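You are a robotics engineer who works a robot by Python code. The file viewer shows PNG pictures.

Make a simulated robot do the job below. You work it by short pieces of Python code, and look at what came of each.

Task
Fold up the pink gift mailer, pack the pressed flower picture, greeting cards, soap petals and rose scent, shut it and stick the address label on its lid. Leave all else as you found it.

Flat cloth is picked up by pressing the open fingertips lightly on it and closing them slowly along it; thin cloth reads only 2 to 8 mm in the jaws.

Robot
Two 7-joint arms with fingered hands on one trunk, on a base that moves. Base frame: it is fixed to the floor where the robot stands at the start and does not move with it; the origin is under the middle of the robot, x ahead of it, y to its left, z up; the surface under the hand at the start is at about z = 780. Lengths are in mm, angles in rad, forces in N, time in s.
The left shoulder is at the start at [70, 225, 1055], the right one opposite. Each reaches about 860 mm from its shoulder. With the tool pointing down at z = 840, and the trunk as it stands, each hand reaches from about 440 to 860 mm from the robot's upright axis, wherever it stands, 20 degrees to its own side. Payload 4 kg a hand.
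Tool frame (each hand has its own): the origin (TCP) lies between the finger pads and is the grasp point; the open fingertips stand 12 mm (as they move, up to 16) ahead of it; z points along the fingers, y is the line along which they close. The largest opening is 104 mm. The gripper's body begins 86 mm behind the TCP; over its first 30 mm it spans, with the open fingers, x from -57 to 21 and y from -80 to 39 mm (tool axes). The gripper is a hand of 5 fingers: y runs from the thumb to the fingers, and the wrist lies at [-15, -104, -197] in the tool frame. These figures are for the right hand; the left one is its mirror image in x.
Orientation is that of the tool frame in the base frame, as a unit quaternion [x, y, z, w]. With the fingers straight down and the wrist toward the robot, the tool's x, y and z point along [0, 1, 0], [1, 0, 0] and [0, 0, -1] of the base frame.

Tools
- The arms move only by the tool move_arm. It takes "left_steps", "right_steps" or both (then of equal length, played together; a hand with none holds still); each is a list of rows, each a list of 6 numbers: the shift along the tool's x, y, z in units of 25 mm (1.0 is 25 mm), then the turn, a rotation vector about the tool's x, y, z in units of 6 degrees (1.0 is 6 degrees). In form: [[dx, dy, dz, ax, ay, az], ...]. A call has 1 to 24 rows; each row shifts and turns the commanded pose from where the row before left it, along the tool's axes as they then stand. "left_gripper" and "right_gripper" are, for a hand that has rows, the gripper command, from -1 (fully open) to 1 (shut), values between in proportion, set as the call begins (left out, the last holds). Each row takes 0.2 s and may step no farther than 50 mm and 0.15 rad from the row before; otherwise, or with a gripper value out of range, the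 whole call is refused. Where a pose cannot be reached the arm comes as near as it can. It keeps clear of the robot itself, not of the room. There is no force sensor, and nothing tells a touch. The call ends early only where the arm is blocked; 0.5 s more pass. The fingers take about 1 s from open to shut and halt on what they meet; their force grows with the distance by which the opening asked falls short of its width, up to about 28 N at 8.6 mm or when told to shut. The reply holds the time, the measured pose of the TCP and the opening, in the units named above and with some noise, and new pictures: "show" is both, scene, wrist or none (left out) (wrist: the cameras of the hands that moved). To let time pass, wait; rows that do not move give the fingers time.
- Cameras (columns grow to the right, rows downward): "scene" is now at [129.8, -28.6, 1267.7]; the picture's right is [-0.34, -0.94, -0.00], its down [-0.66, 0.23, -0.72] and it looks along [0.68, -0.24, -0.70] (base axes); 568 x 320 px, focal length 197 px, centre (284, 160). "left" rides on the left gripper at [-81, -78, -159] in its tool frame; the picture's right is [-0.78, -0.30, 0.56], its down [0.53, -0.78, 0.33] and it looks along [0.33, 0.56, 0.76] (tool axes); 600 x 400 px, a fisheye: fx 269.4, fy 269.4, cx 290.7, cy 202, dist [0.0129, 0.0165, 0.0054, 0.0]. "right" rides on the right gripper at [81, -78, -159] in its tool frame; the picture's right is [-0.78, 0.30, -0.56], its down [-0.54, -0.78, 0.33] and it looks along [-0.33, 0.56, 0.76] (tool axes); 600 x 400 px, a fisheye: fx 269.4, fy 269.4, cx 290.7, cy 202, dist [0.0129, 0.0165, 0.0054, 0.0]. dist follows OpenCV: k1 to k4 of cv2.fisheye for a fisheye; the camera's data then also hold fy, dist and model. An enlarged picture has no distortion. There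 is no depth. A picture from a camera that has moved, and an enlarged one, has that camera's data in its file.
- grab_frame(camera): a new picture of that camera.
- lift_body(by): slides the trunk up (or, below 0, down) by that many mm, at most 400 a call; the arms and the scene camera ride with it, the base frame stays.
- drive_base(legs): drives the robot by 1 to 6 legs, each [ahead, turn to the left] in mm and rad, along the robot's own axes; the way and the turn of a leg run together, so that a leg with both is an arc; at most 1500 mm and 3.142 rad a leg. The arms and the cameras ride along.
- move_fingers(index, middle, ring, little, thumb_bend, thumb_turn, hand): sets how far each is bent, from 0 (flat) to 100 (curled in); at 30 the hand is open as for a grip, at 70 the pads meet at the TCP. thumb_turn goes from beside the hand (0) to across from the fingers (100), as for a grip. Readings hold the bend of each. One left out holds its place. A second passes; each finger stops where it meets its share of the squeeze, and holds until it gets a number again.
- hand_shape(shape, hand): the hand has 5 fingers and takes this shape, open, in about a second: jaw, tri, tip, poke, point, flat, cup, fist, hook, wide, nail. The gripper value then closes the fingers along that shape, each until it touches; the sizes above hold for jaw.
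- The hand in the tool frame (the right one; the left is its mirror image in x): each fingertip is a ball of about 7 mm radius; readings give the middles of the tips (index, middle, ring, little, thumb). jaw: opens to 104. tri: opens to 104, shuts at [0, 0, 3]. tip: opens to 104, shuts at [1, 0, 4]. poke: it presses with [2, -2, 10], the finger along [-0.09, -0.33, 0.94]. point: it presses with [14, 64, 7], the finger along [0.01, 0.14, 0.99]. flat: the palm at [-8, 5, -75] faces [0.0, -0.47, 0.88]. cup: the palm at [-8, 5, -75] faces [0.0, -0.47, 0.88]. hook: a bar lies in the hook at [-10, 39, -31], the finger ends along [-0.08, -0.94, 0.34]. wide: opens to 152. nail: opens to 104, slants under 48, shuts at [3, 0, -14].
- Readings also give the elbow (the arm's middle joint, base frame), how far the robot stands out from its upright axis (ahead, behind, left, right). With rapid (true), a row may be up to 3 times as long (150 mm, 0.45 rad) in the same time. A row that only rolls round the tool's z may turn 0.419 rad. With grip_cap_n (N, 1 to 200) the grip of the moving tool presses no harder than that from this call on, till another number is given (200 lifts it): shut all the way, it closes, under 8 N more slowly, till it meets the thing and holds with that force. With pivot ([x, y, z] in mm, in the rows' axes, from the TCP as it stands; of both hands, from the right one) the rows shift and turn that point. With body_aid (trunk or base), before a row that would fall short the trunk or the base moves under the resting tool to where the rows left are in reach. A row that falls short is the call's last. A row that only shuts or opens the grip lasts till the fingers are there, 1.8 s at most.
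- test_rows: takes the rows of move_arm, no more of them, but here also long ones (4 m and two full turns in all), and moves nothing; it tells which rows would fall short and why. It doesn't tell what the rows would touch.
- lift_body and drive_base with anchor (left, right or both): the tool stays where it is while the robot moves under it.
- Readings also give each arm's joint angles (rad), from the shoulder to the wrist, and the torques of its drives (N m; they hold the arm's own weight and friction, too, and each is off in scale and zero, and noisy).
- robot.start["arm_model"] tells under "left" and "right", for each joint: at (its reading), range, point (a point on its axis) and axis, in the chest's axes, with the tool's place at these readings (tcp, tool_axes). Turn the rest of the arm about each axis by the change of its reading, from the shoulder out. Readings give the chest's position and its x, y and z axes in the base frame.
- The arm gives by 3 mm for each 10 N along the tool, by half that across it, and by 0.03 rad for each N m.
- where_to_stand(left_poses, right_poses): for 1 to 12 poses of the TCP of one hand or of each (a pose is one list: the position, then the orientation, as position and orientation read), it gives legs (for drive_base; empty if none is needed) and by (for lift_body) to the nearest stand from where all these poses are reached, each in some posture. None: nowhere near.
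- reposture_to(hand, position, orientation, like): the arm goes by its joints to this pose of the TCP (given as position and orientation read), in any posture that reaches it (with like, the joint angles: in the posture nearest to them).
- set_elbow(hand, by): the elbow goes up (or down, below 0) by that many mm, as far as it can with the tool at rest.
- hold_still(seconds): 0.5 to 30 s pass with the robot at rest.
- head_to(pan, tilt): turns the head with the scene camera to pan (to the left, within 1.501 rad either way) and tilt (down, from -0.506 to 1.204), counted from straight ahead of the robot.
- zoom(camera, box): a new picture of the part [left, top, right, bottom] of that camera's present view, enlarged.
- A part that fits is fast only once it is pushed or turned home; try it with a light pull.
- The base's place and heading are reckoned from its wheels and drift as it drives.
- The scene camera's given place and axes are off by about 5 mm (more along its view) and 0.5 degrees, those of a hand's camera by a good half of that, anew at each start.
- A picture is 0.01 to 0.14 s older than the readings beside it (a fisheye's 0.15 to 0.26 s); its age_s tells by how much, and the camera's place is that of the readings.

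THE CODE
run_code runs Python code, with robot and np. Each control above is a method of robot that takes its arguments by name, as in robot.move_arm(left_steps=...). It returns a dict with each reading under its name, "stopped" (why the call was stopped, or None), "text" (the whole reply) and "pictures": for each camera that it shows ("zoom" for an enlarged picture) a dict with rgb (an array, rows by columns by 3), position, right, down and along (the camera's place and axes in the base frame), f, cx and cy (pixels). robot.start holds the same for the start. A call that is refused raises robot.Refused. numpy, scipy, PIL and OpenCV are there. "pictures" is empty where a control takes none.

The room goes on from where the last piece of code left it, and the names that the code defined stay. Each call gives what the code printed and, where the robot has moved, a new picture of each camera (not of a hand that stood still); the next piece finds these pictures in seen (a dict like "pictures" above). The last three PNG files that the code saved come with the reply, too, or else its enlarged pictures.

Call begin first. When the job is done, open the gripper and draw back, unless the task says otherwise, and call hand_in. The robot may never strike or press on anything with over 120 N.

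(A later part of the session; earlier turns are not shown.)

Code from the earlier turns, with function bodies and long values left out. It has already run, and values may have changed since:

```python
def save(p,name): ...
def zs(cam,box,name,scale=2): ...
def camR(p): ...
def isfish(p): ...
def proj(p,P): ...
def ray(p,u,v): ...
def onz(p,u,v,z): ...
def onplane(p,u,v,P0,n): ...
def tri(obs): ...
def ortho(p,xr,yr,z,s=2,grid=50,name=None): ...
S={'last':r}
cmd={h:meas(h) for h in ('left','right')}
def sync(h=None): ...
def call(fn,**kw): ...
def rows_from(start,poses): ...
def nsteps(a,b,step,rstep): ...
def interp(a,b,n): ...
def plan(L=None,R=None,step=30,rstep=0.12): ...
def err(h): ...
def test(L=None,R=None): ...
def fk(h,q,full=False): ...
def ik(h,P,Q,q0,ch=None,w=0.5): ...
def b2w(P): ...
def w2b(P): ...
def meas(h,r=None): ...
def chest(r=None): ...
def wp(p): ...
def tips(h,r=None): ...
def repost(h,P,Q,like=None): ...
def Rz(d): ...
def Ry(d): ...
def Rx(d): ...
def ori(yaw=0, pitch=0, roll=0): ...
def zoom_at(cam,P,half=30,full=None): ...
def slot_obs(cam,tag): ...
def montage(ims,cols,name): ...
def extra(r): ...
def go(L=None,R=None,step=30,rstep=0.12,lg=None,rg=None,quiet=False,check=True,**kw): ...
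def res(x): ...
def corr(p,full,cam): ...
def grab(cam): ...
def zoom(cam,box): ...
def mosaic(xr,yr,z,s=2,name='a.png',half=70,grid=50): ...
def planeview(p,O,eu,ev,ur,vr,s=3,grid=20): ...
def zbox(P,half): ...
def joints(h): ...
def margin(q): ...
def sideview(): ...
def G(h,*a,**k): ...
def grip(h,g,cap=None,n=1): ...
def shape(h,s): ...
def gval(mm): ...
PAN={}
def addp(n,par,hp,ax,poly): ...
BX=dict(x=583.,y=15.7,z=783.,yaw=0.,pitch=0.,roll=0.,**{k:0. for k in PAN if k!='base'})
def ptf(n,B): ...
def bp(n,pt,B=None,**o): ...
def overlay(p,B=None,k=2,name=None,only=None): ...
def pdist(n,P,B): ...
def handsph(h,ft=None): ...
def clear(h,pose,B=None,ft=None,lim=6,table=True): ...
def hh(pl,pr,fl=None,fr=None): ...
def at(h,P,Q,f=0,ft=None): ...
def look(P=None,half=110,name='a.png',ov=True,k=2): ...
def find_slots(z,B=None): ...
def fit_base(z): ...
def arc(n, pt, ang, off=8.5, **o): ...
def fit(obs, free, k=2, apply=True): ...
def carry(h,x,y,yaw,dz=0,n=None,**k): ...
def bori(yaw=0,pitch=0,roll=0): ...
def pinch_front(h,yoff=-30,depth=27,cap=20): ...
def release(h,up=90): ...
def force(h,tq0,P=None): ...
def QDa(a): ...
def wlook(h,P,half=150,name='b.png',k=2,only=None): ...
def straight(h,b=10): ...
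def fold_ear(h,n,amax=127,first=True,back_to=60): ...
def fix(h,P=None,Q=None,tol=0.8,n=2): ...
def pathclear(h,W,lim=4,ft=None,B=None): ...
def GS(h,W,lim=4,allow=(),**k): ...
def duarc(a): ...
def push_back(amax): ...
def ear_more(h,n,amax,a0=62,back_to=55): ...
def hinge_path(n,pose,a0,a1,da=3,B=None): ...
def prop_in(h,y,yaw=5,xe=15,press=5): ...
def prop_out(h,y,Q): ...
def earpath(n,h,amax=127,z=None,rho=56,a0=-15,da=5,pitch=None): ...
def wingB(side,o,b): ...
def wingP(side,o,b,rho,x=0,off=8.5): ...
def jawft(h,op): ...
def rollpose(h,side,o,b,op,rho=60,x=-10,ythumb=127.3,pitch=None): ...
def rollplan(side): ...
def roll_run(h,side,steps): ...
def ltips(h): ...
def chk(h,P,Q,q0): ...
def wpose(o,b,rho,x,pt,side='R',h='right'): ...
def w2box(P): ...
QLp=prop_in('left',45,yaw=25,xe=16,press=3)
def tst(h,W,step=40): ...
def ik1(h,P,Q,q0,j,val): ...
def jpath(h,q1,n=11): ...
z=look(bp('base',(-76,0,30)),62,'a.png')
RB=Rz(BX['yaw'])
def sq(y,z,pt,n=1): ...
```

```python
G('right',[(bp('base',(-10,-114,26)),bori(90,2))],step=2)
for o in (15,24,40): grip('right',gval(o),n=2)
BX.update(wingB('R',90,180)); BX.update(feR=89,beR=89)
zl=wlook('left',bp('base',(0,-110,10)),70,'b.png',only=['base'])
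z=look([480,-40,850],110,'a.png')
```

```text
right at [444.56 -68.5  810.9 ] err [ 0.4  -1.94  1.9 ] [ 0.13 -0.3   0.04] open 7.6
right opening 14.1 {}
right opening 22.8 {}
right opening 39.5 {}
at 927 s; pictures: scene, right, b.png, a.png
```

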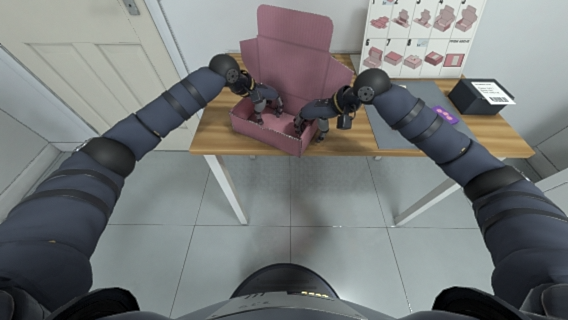

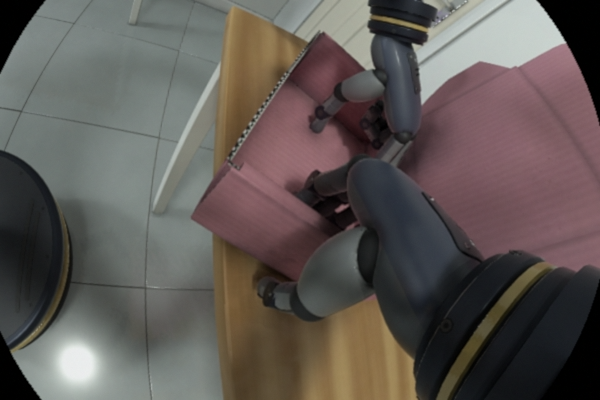

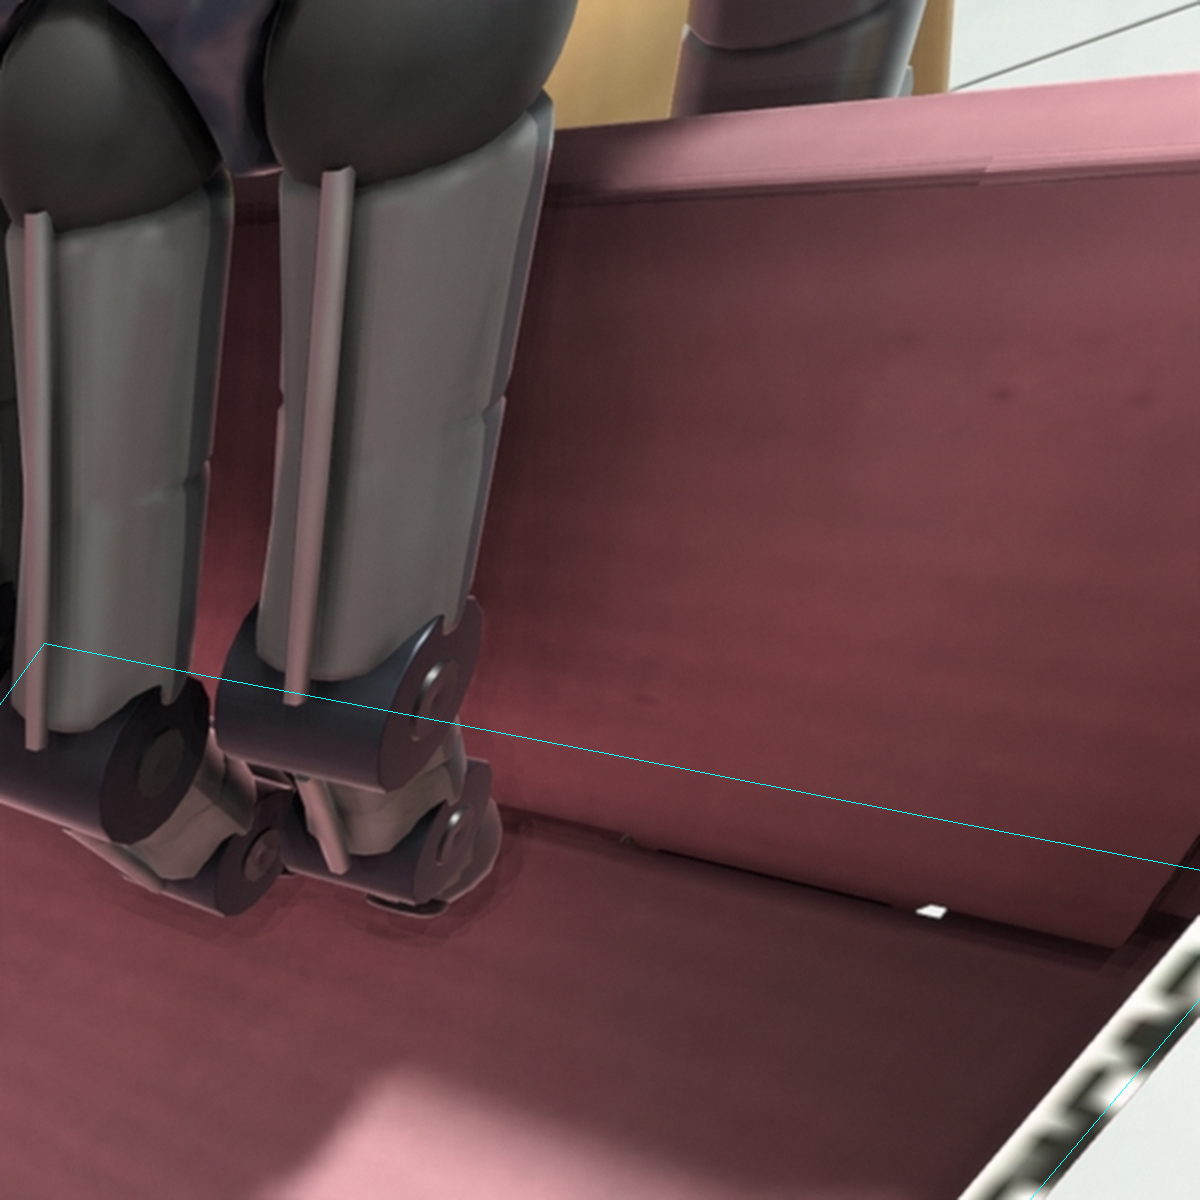

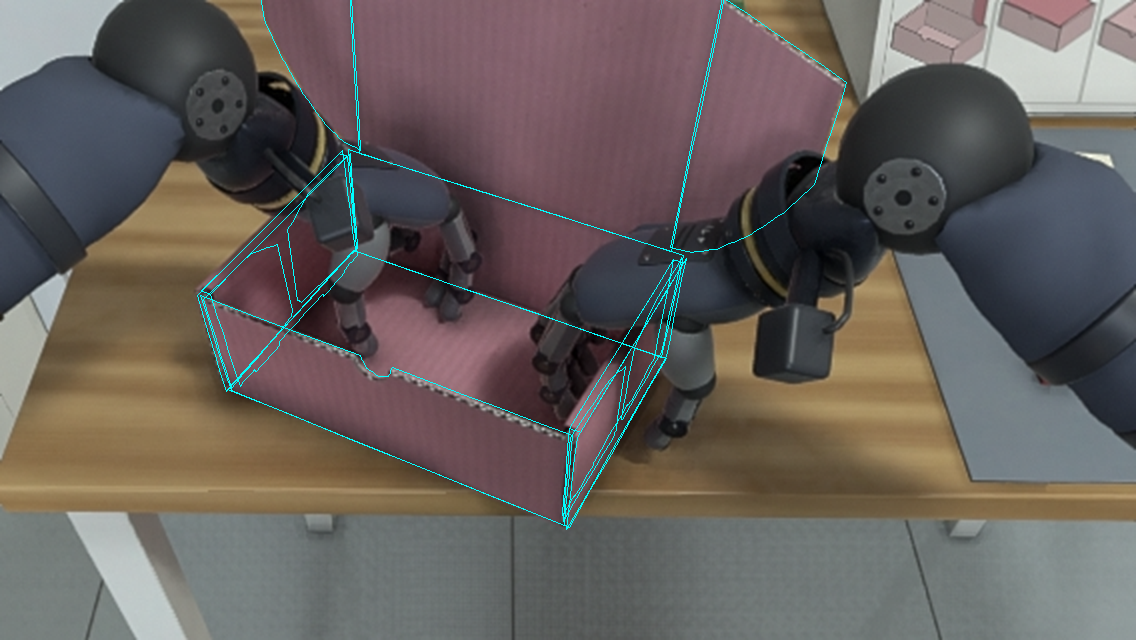

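```python
G('right',[(cmd['right'][0]+[0,0,85],cmd['right'][1])],step=12)
G('right',[(cmd['right'][0]+RB.apply([-20,-130,50]),bori(90,25))],step=25)
shape('right','point'); sync('right')
zl=wlook('left',bp('base',(0,-110,20)),110,'b.png',only=['base'])
PT=np.array([[14.5,62,0],[-9.6,-6.7,-57],[-25.6,-10.2,-61.5],[-37,-9.9,-66.7],[17.2,31.5,-27.6]])
def ptft(h): 
    f=PT.copy()
    if h=='left': f[:,0]*=-1
    return f
def dupose(h,a,d=52,s=250,yaw=90,pitch=35,off=10.5):
    s_=-1 if h=='right' else 1; n='duR' if h=='right' else 'duL'
    P=bp(n,(s,s_*(106.5+d),-off),**{n:a}); return at(h,P,bori(-s_*yaw,pitch),ft=ptft(h))
q=joints('right')
for a,yw,pt in [(-12,100,35),(3,100,35),(20,97,35),(45,92,35),(70,85,35),(90,80,35),(115,70,35),(135,60,35)]:
    ps=dupose('right',a,yaw=yw,pitch=pt); q,e=ik('right',*ps,q)
    print(a,ps[0].round(),q.round(2),round(e,1),clear('right',ps,dict(BX,duR=max(a,3)),ft=ptft('right'),lim=8),hh(cmd['left'],ps,fr=ptft('right')))
```

```text
right at [445.39 -66.93 895.  ] err [ 1.23 -0.36  1.  ] [ 0.13 -0.29 -0.21] open 39.5
right at [ 370.47 -172.88  940.9 ] err [ 2.04  1.24 -3.1 ] [ 0.38 -0.43 -0.09] open 39.5
-12 [ 534. -210.  919.] [ 0.91  0.73 -0.45  1.29  1.98 -1.32 -1.04] 0.0 {} (191, 'f0', 'f0')
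3 [ 520. -207.  920.] [ 0.87  0.76 -0.43  1.36  1.98 -1.29 -1.01] 0.0 {'duR:f0': 1.5} (191, 'f0', 'f0')
20 [ 503. -200.  922.] [ 0.79  0.81 -0.41  1.51  1.96 -1.2  -0.92] 0.0 {'duR:f0': 1.5} (187, 'palm', 'f0')
45 [ 483. -183.  923.] [ 0.7   0.87 -0.4   1.7   1.89 -1.05 -0.77] 0.0 {'duR:f0': 1.5} (175, 'cam', 'f0')
70 [ 470. -160.  925.] [ 0.65  0.91 -0.41  1.89  1.7  -0.88 -0.52] 0.0 {'duR:f0': 1.5} (152, 'cam', 'f0')
90 [ 467. -140.  925.] [ 0.64  0.9  -0.44  1.99  1.49 -0.82 -0.3 ] 0.0 {'duR:f0': 1.5} (135, 'cam', 'f0')
115 [ 470. -116.  925.] [ 0.61  0.78 -0.43  2.11  1.05 -0.89  0.08] 0.0 {'duR:f0': 1.5} (122, 'cam', 'f0')
135 [476. -99. 925.] [ 0.59  0.64 -0.44  2.18  0.68 -1.04  0.32] 0.0 {'duR:f0': 1.5} (114, 'palm', 'f0')
at 932 s; pictures: scene, right, b.png
```

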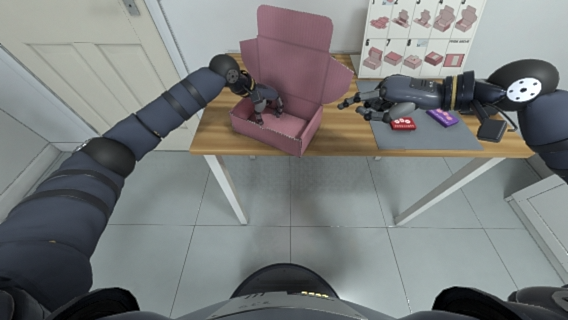

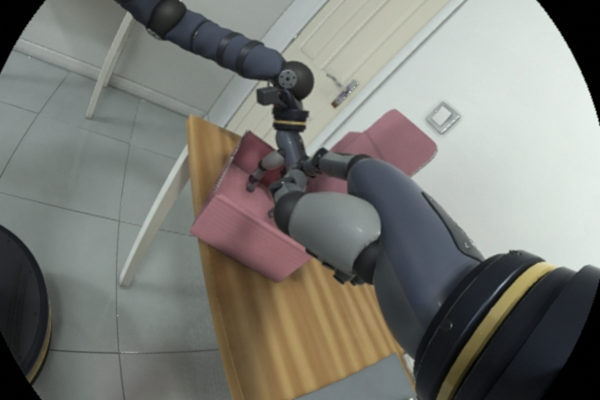

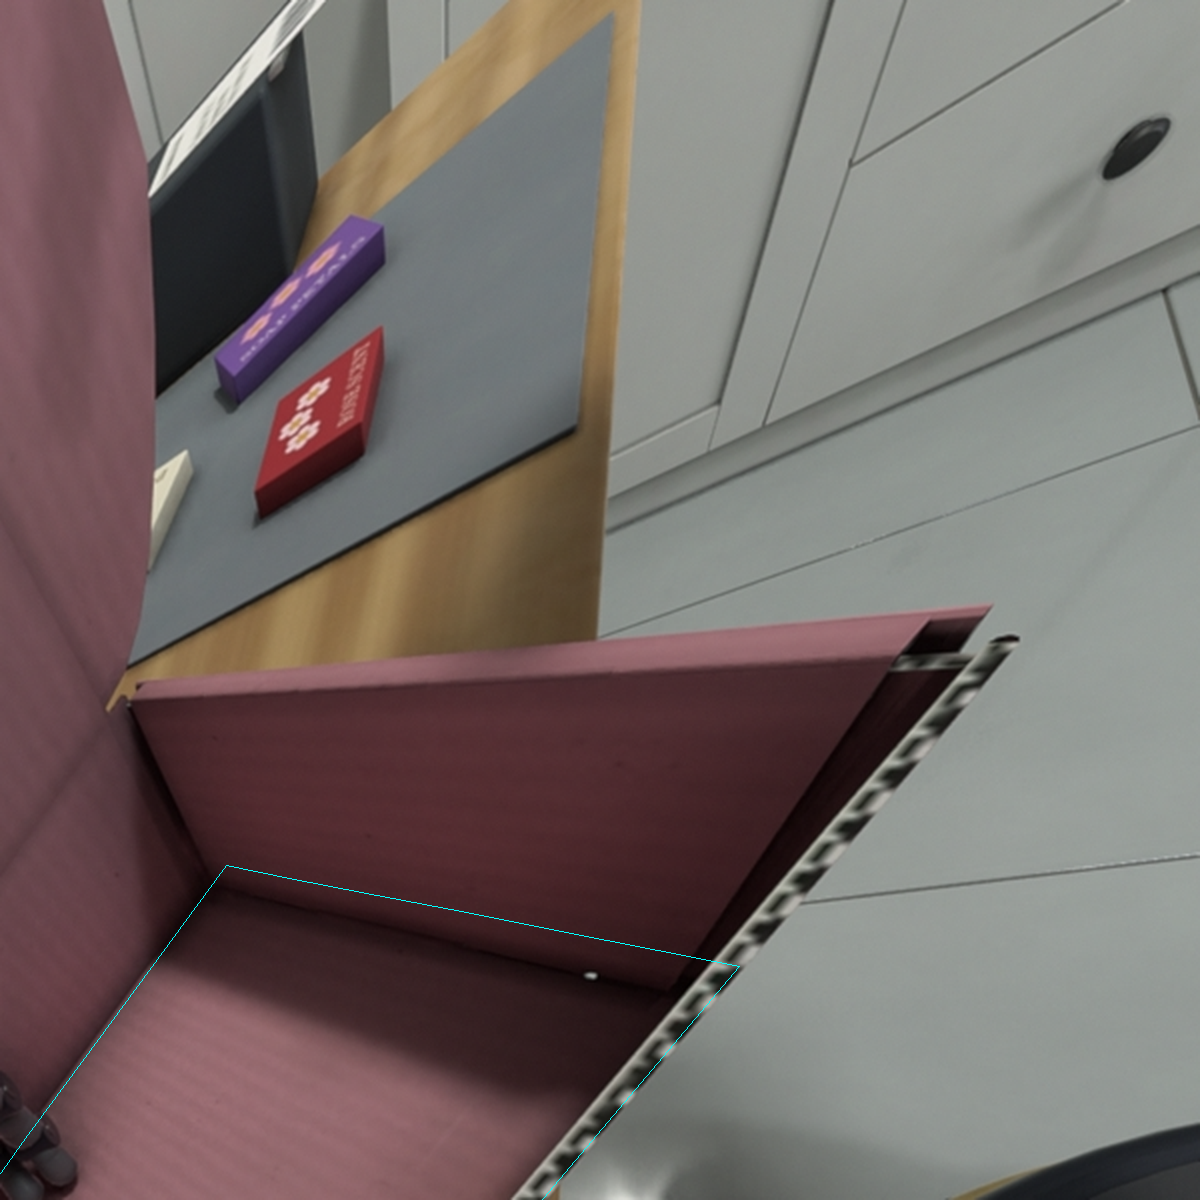

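```python
DU=[(-14,100),(3,100),(20,97),(45,92),(70,85),(90,80),(115,70),(140,60)]
def dup(h,a,s=226,**k): return dupose(h,a,s=s,yaw=np.interp(a,*zip(*DU)),off=8.5,**k)
p1=dup('right',-14); p0=(p1[0]+RB.apply([0,-45,10]),p1[1])
GS('right',[(RB.apply([0,-60,20])+p0[0]+RB.apply([-60,0,0]),p0[1]),p0],step=25); fix('right')
GS('right',[p1],step=10); fix('right')
G('right',[dup('right',a) for a in range(-10,61,5)],step=6)
BX['duR']=60
z=look([540,-40,900],90,'a.png')
zl=wlook('left',bp('duR',(200,-130)),130,'b.png',only=['duR','lid'])
```

```text
right at [ 510.35 -248.96  906.6 ] err [-1.3   0.04  1.44] [0.05 0.09 0.51] open 0.1
right at [ 532.58 -209.24  898.2 ] err [ 0.93 -0.55  3.04] [ 0.13 -0.06 -0.18] open 0.1
right at [ 471.06 -168.81  901.6 ] err [-1.15 -2.17  1.07] [0.16 0.14 0.08] open 96.0
at 941 s; pictures: scene, right, a.png, b.png
```

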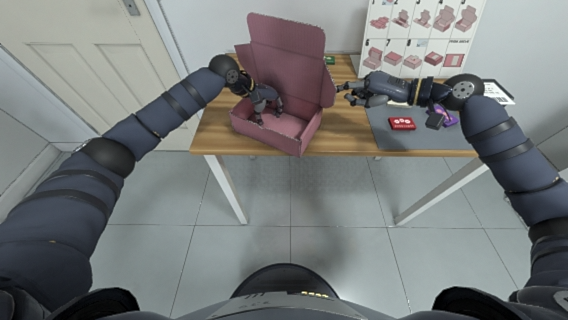

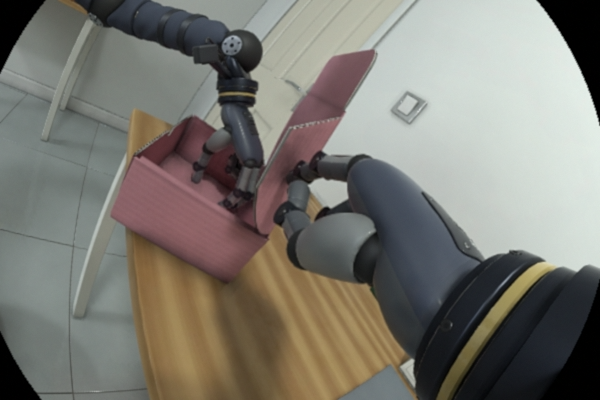

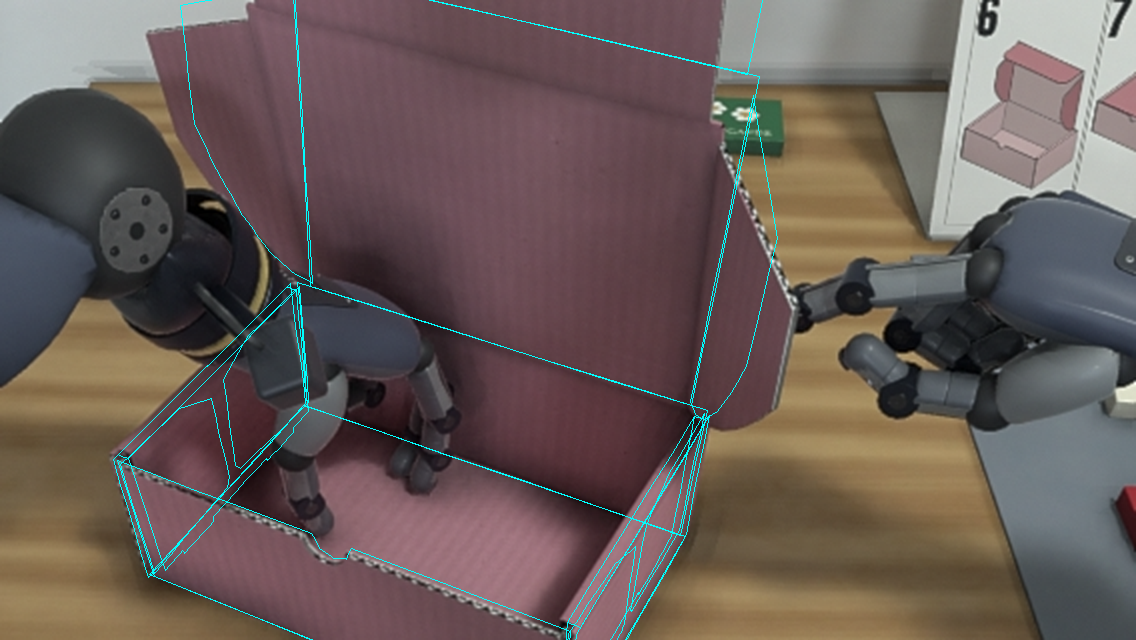

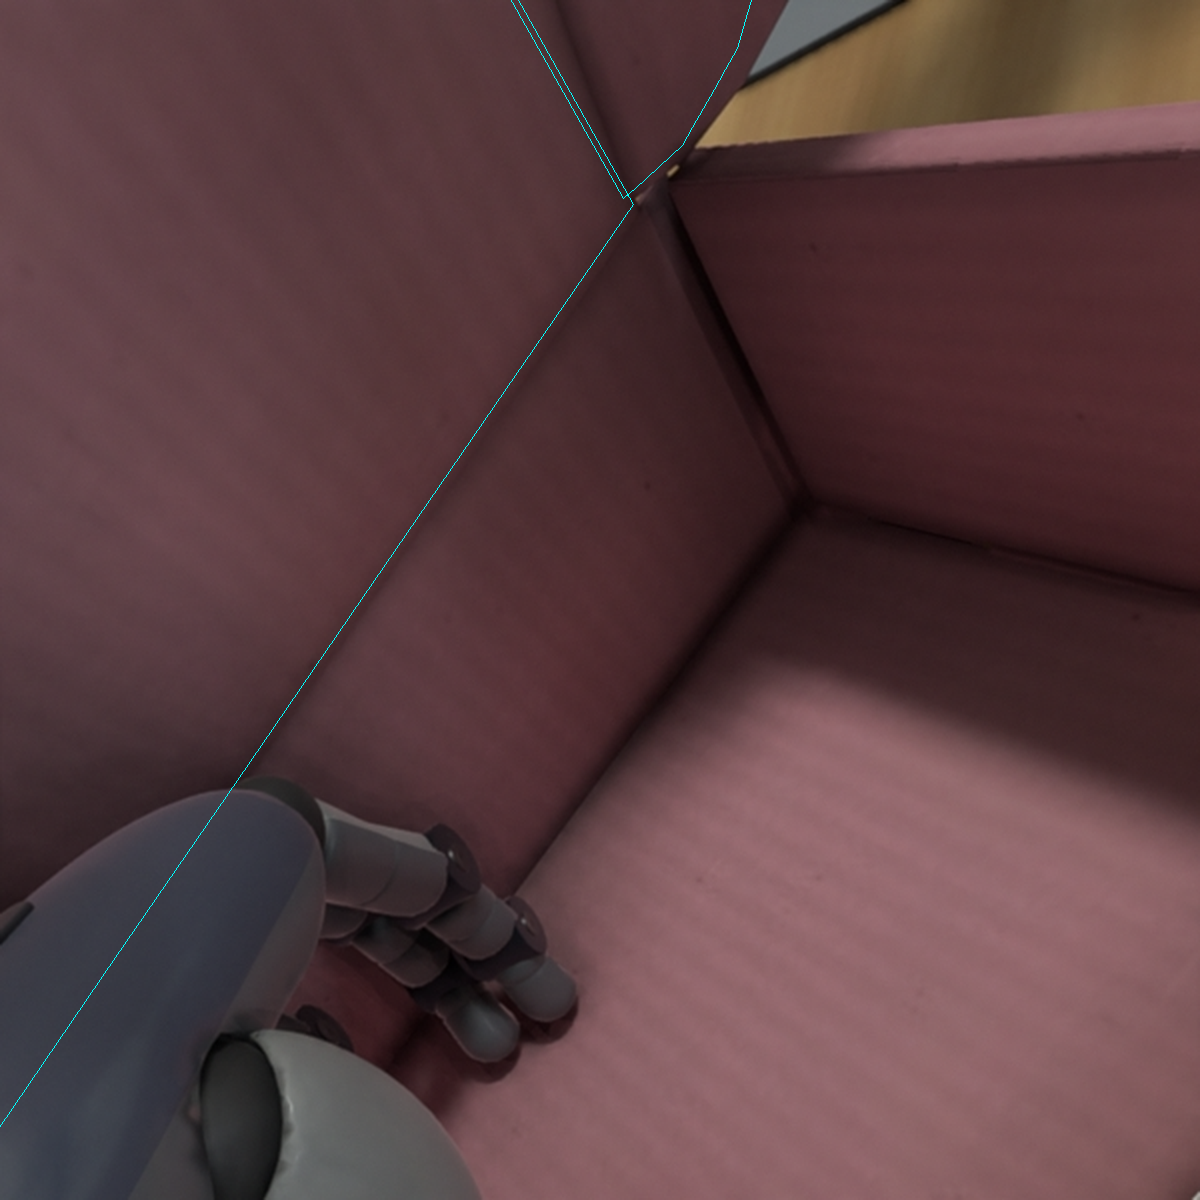

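```python
d=fit([(z,'lid',(304,-110),(723,126)),(z,'lid',(304,110),(248,8)),(z,'duR',(274,-178),(797,300)),(z,'duR',(220,-178),(777,408))],['lid','duR'],apply=False)
B=dict(BX,**d); R_,t_=ptf('duR',B); print('finger in flap coords',R_.T@(tips('right')[0]-t_))
G('right',[dup('right',a) for a in range(65,91,5)],step=6)
BX['duR']=90
z=look([540,-40,900],90,'a.png')
zl=wlook('left',bp('duR',(200,-130)),130,'b.png',only=['duR','lid'])
```

```text
{'lid': 12.7, 'duR': 43.2} res [11. -3. -6. -6.  3.  7.  1.  2.]
finger in flap coords [ 234.39 -148.77   -8.56]
right at [ 463.61 -139.39  905.  ] err [-2.75 -2.03  3.49] [-0.04  0.08  0.36] open 0.2
at 943 s; pictures: scene, right, a.png, b.png
```

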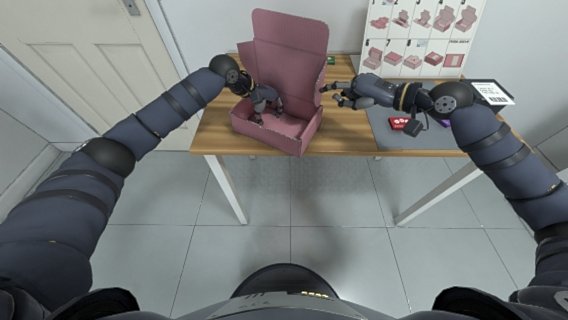

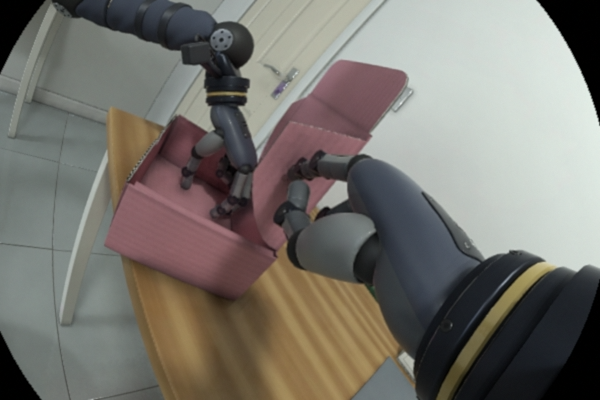

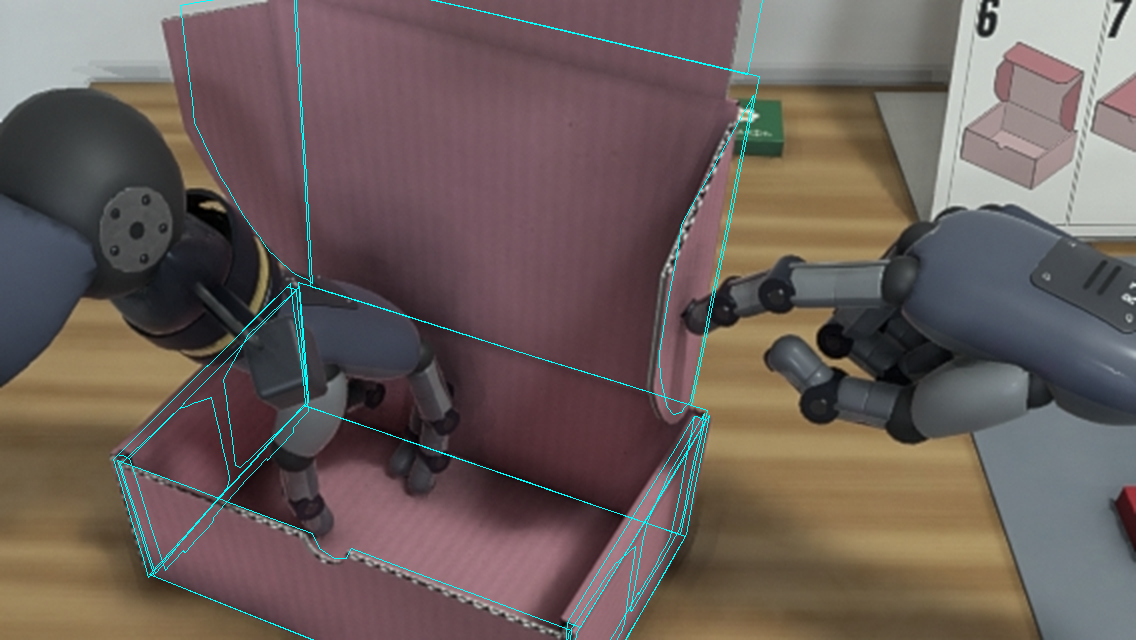

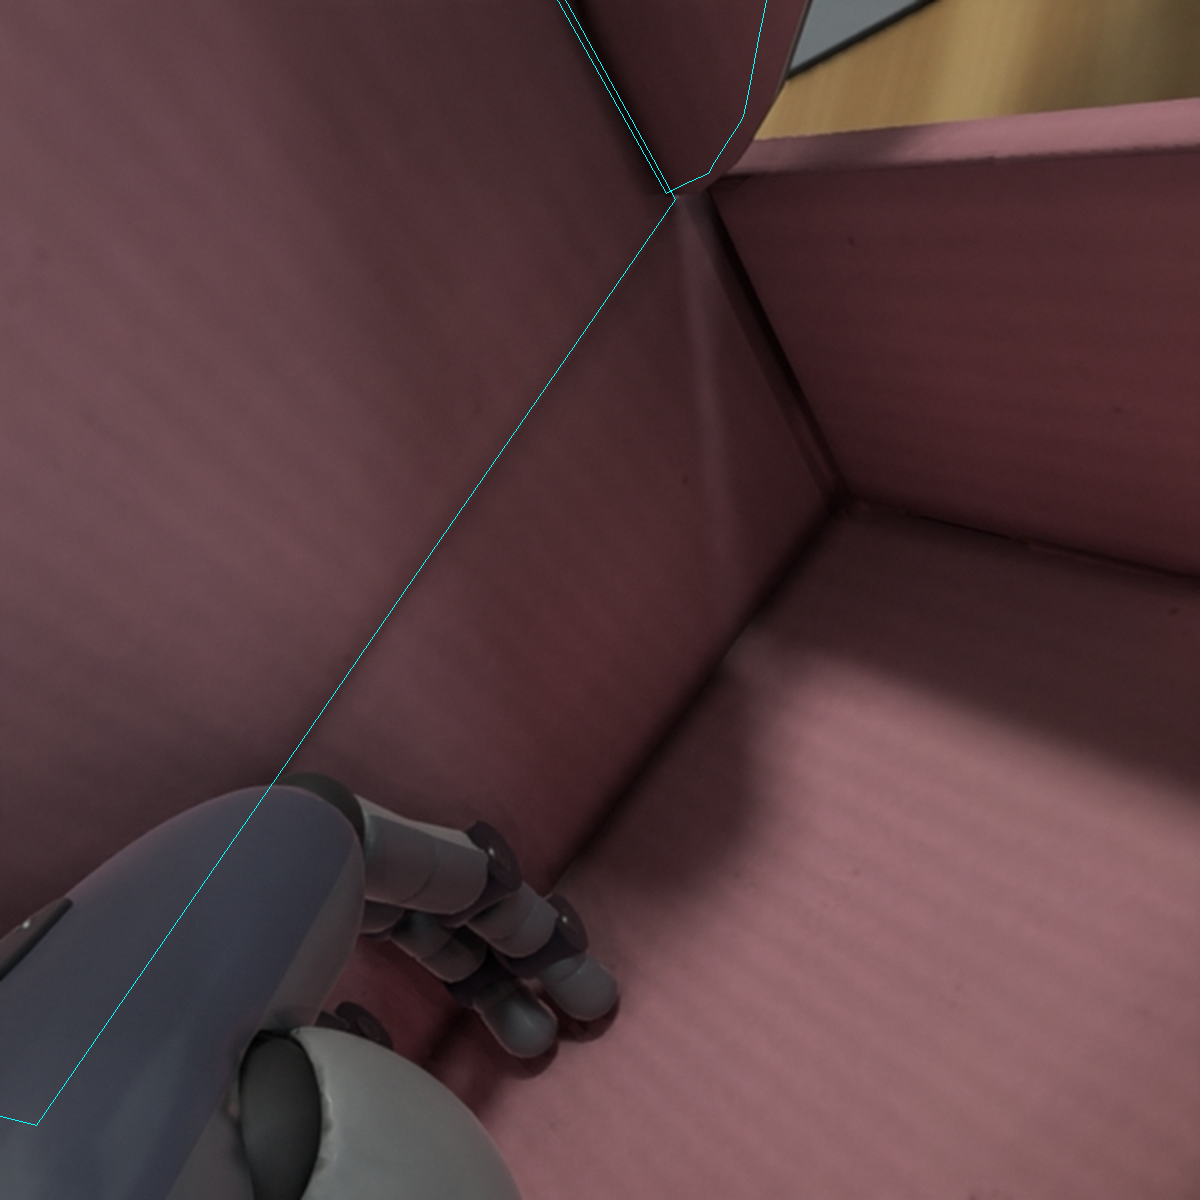

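```python
G('right',[dup('right',a,d=48) for a in range(95,131,5)],step=5)
BX['duR']=130
z=look([540,-40,900],90,'a.png')
zl=wlook('left',bp('duR',(230,-140)),130,'b.png',only=['duR','lid'])
```

```text
right at [ 474.68 -107.51  902.1 ] err [-2.08 -2.25  1.44] [ 0.36 -0.27  0.23] open 0.2
at 945 s; pictures: scene, right, a.png, b.png
```

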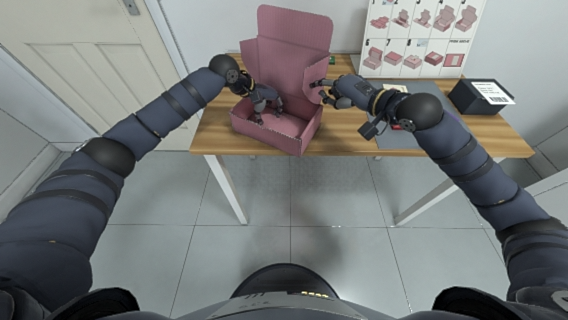

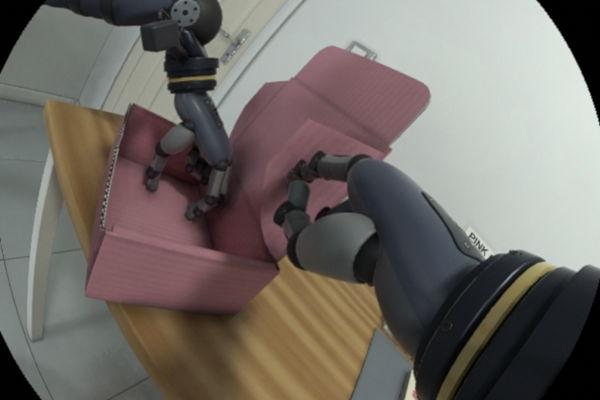

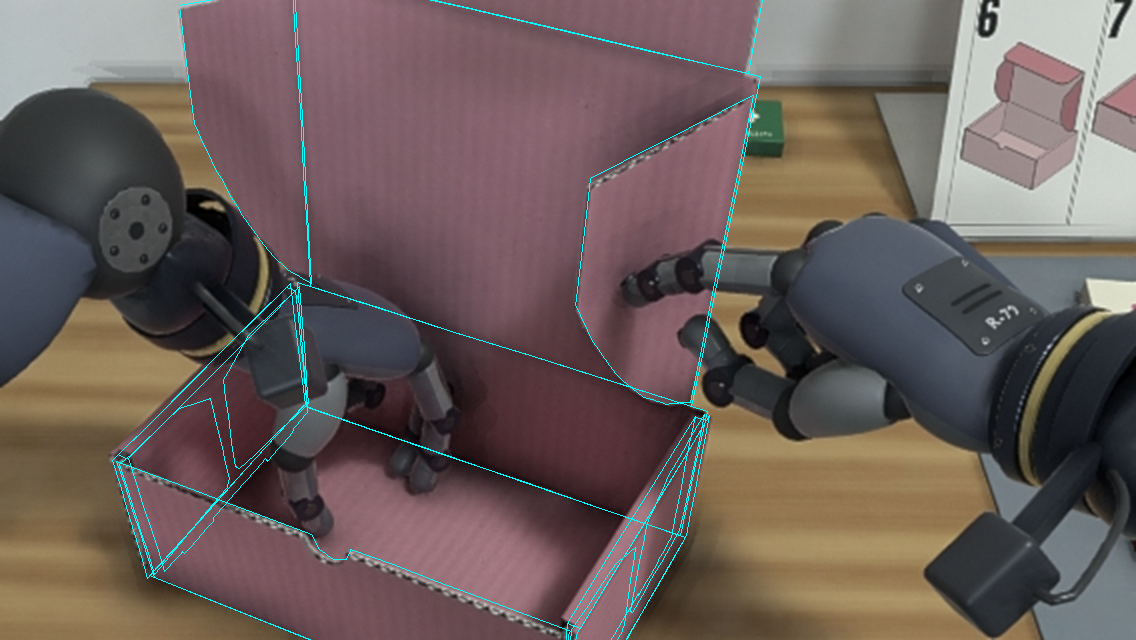

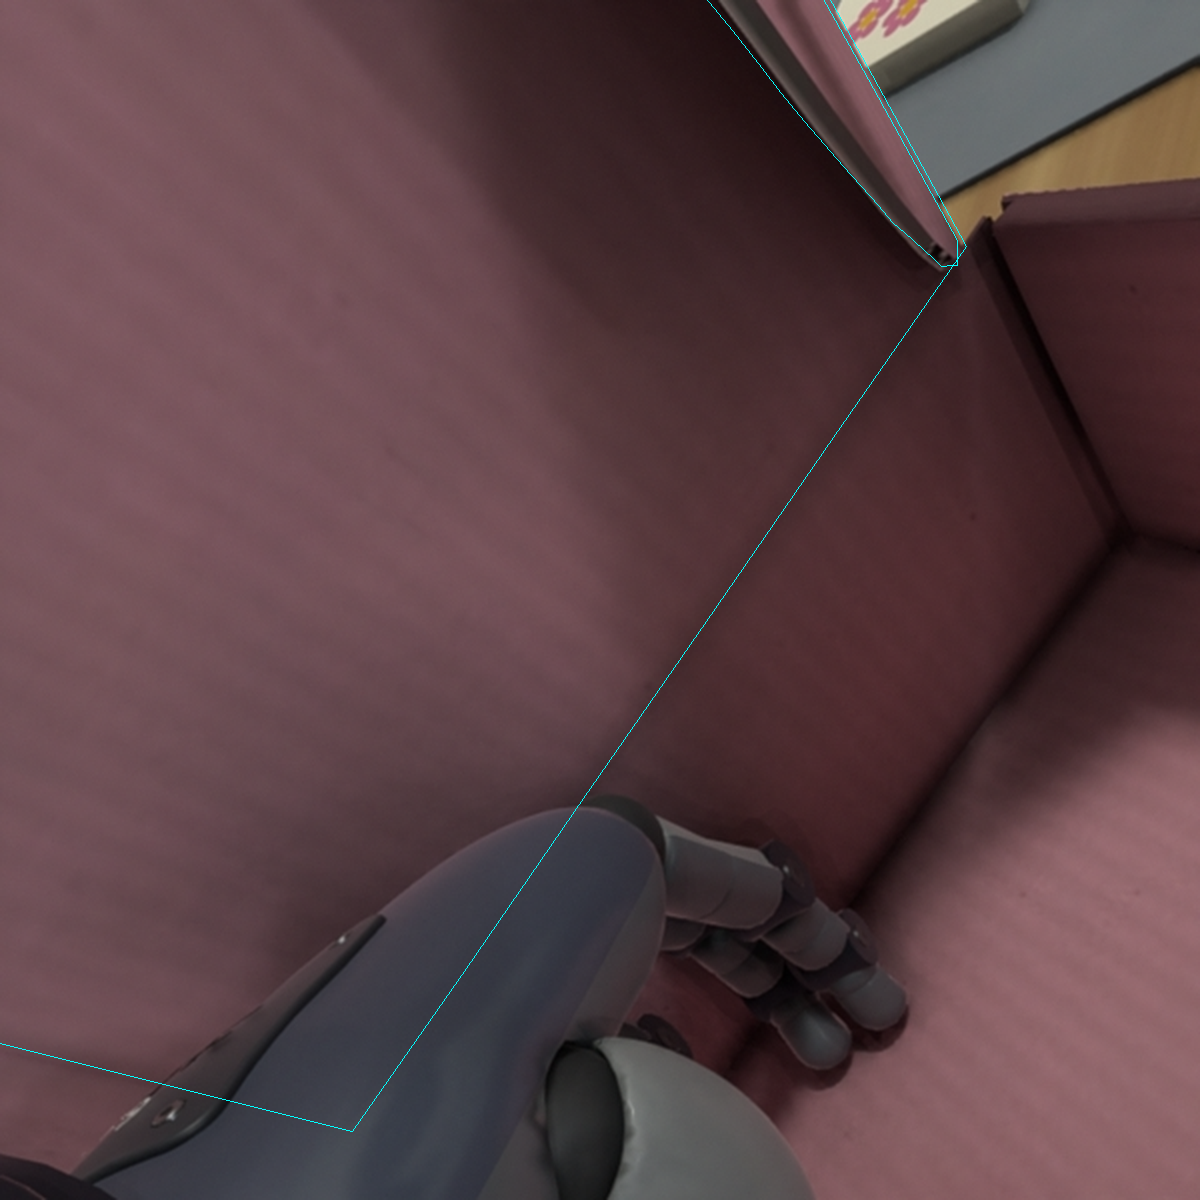

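```python
G('right',[dup('right',a,d=48) for a in (133,125,115,105,95,85,75)],step=6)
G('right',[(cmd['right'][0]+RB.apply([-10,-70,20]),cmd['right'][1])],step=20)
BX['duR']=88
z=look([540,-40,900],90,'a.png')
zl=wlook('left',bp('duR',(230,-140)),130,'b.png',only=['duR','lid'])
```

```text
right at [ 470.19 -154.85  901.5 ] err [-1.05 -2.05  0.68] [-0.23  0.04  0.28] open 0.2
right at [ 429.78 -212.    921.6 ] err [-1.38 -0.94  0.78] [-0.23  0.04  0.28] open 0.2
at 950 s; pictures: scene, right, a.png, b.png
```

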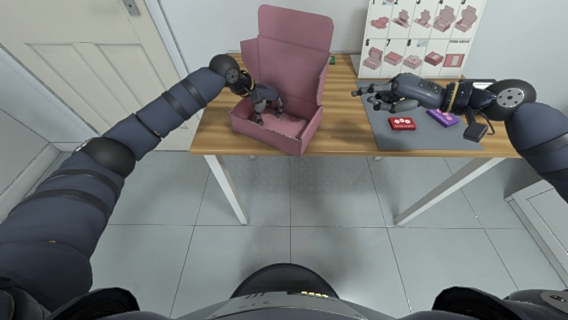

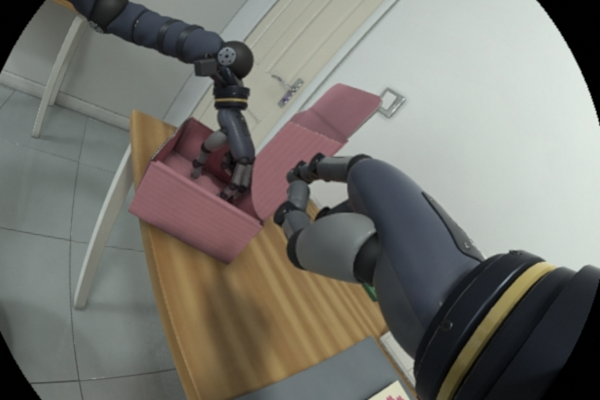

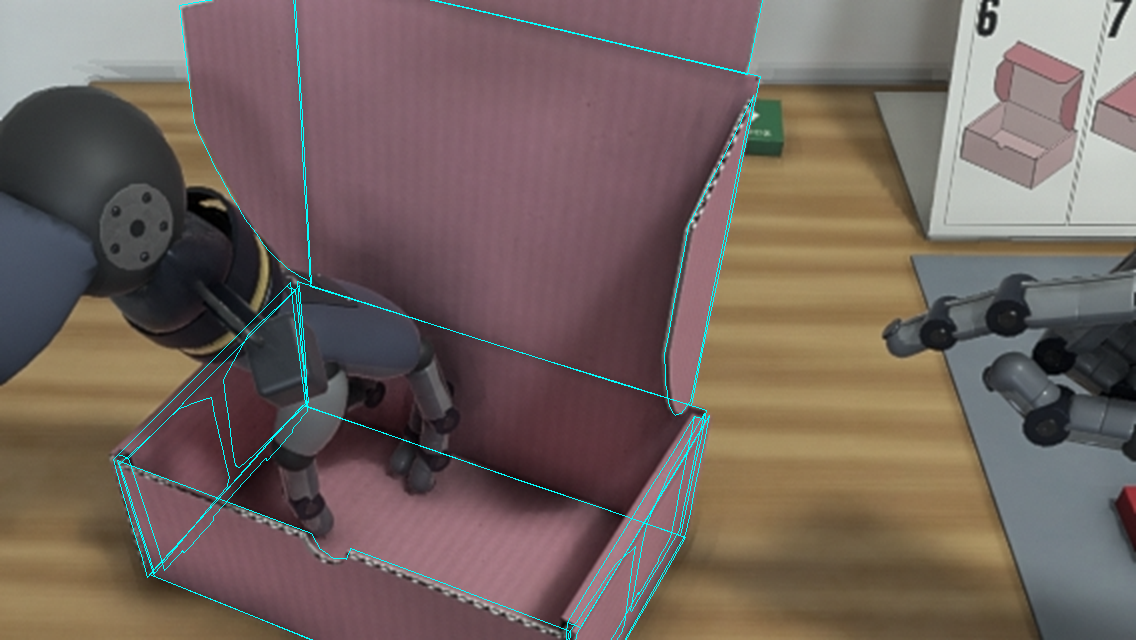

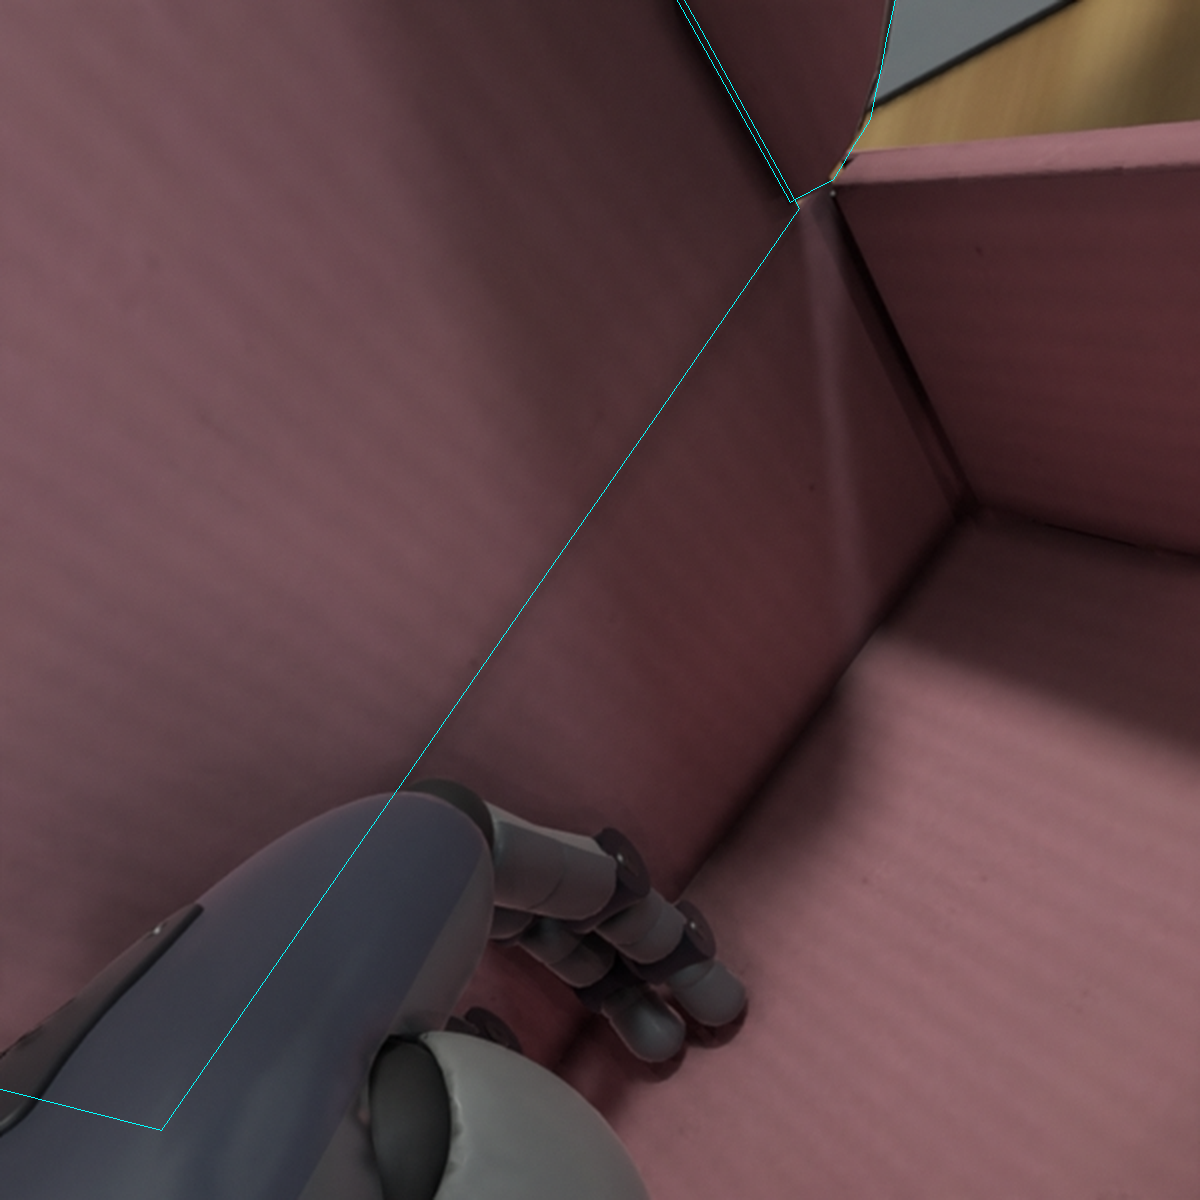

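```python
G('right',[(np.array([400,-330,960.]),ori(30,25))])
prop_out('left',45,QLp)
z=look([520,0,820],80,'a.png')
print(joints('left'))
Pw=bp('front',(-155+27,30,-0.75))
print(pathclear('left',[(Pw+[0,0,75],bori()),(Pw+[0,0,3],bori())]))
tst('left',[(Pw+[0,0,75],bori()),(Pw+[0,0,3],bori()),(np.array([530-77,70,838.]),ori(4))])
```

```text
right at [ 399.04 -329.32  962.  ] err [-0.96  0.68  2.  ] [ 0.06  0.1  -0.02] open 0.2
left at [521.96  71.85 808.  ] err [-0.06 -0.45  0.  ] [-0.06  0.1   0.23] open 47.4
left at [519.48  73.48 909.1 ] err [ 0.15 -0.15  1.1 ] [-0.02  0.26  0.23] open 47.4
[ 1.29  0.49 -0.98  1.53  1.28 -1.36  0.01]
{}
9 every row is in reach
left fingertips at the last pose, as now bent (base frame): [[669.0, 282.0, 835.0], [676.0, 299.0, 835.0], [646.0, 327.0, 894.0], [649.0, 337.0, 901.0], [614.0, 312.0, 836.0]]
at 954 s; pictures: scene, right, left, a.png
```

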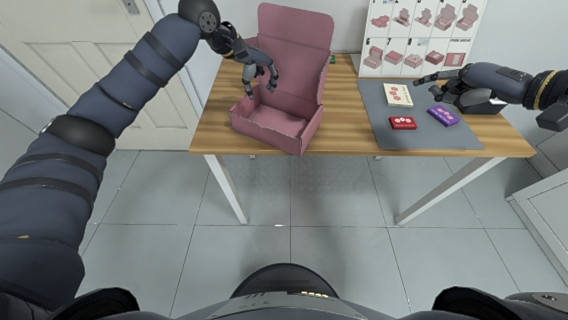

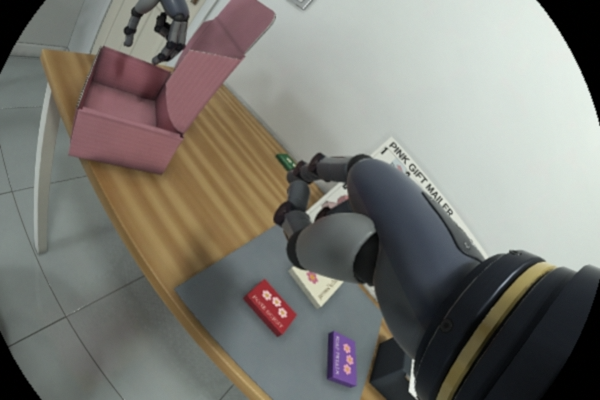

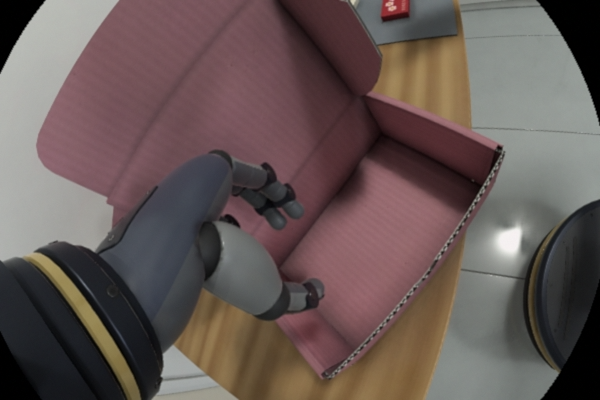

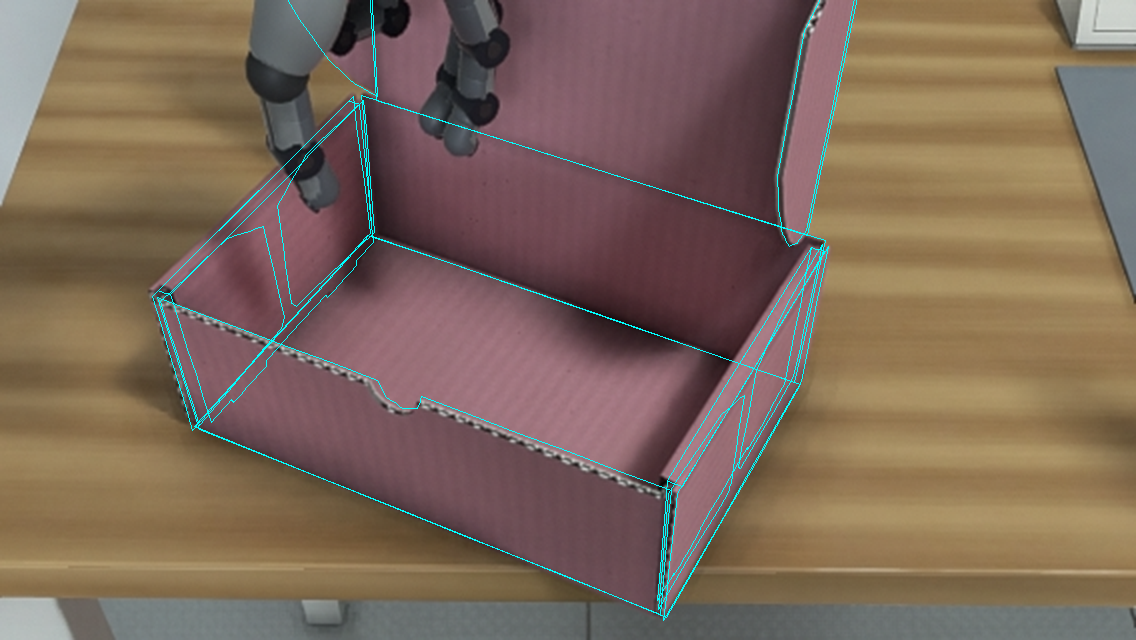

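```python
pinch_front('left',yoff=30)
carry('left',540,40,2,step=8)
z=look([540,40,820],80,'a.png')
```

```text
left at [447.54  93.82 909.9 ] err [ 0.36  1.11 -0.06] [-0.08  0.08  0.34] open 41.1
left at [445.33  92.61 837.9 ] err [-1.84 -0.09 -0.06] [ 0.4  -0.25 -0.39] open 41.1
centre [447.9   94.26 834.2 ] wall [447.17  92.7  834.96]
left opening 10.9 {}
left opening 0.0 {}
left at [462.62  70.33 837.1 ] err [ 1.73  3.07 -0.86] [-0.32 -0.07  0.2 ] open 0.0
at 966 s; pictures: scene, left, a.png
```

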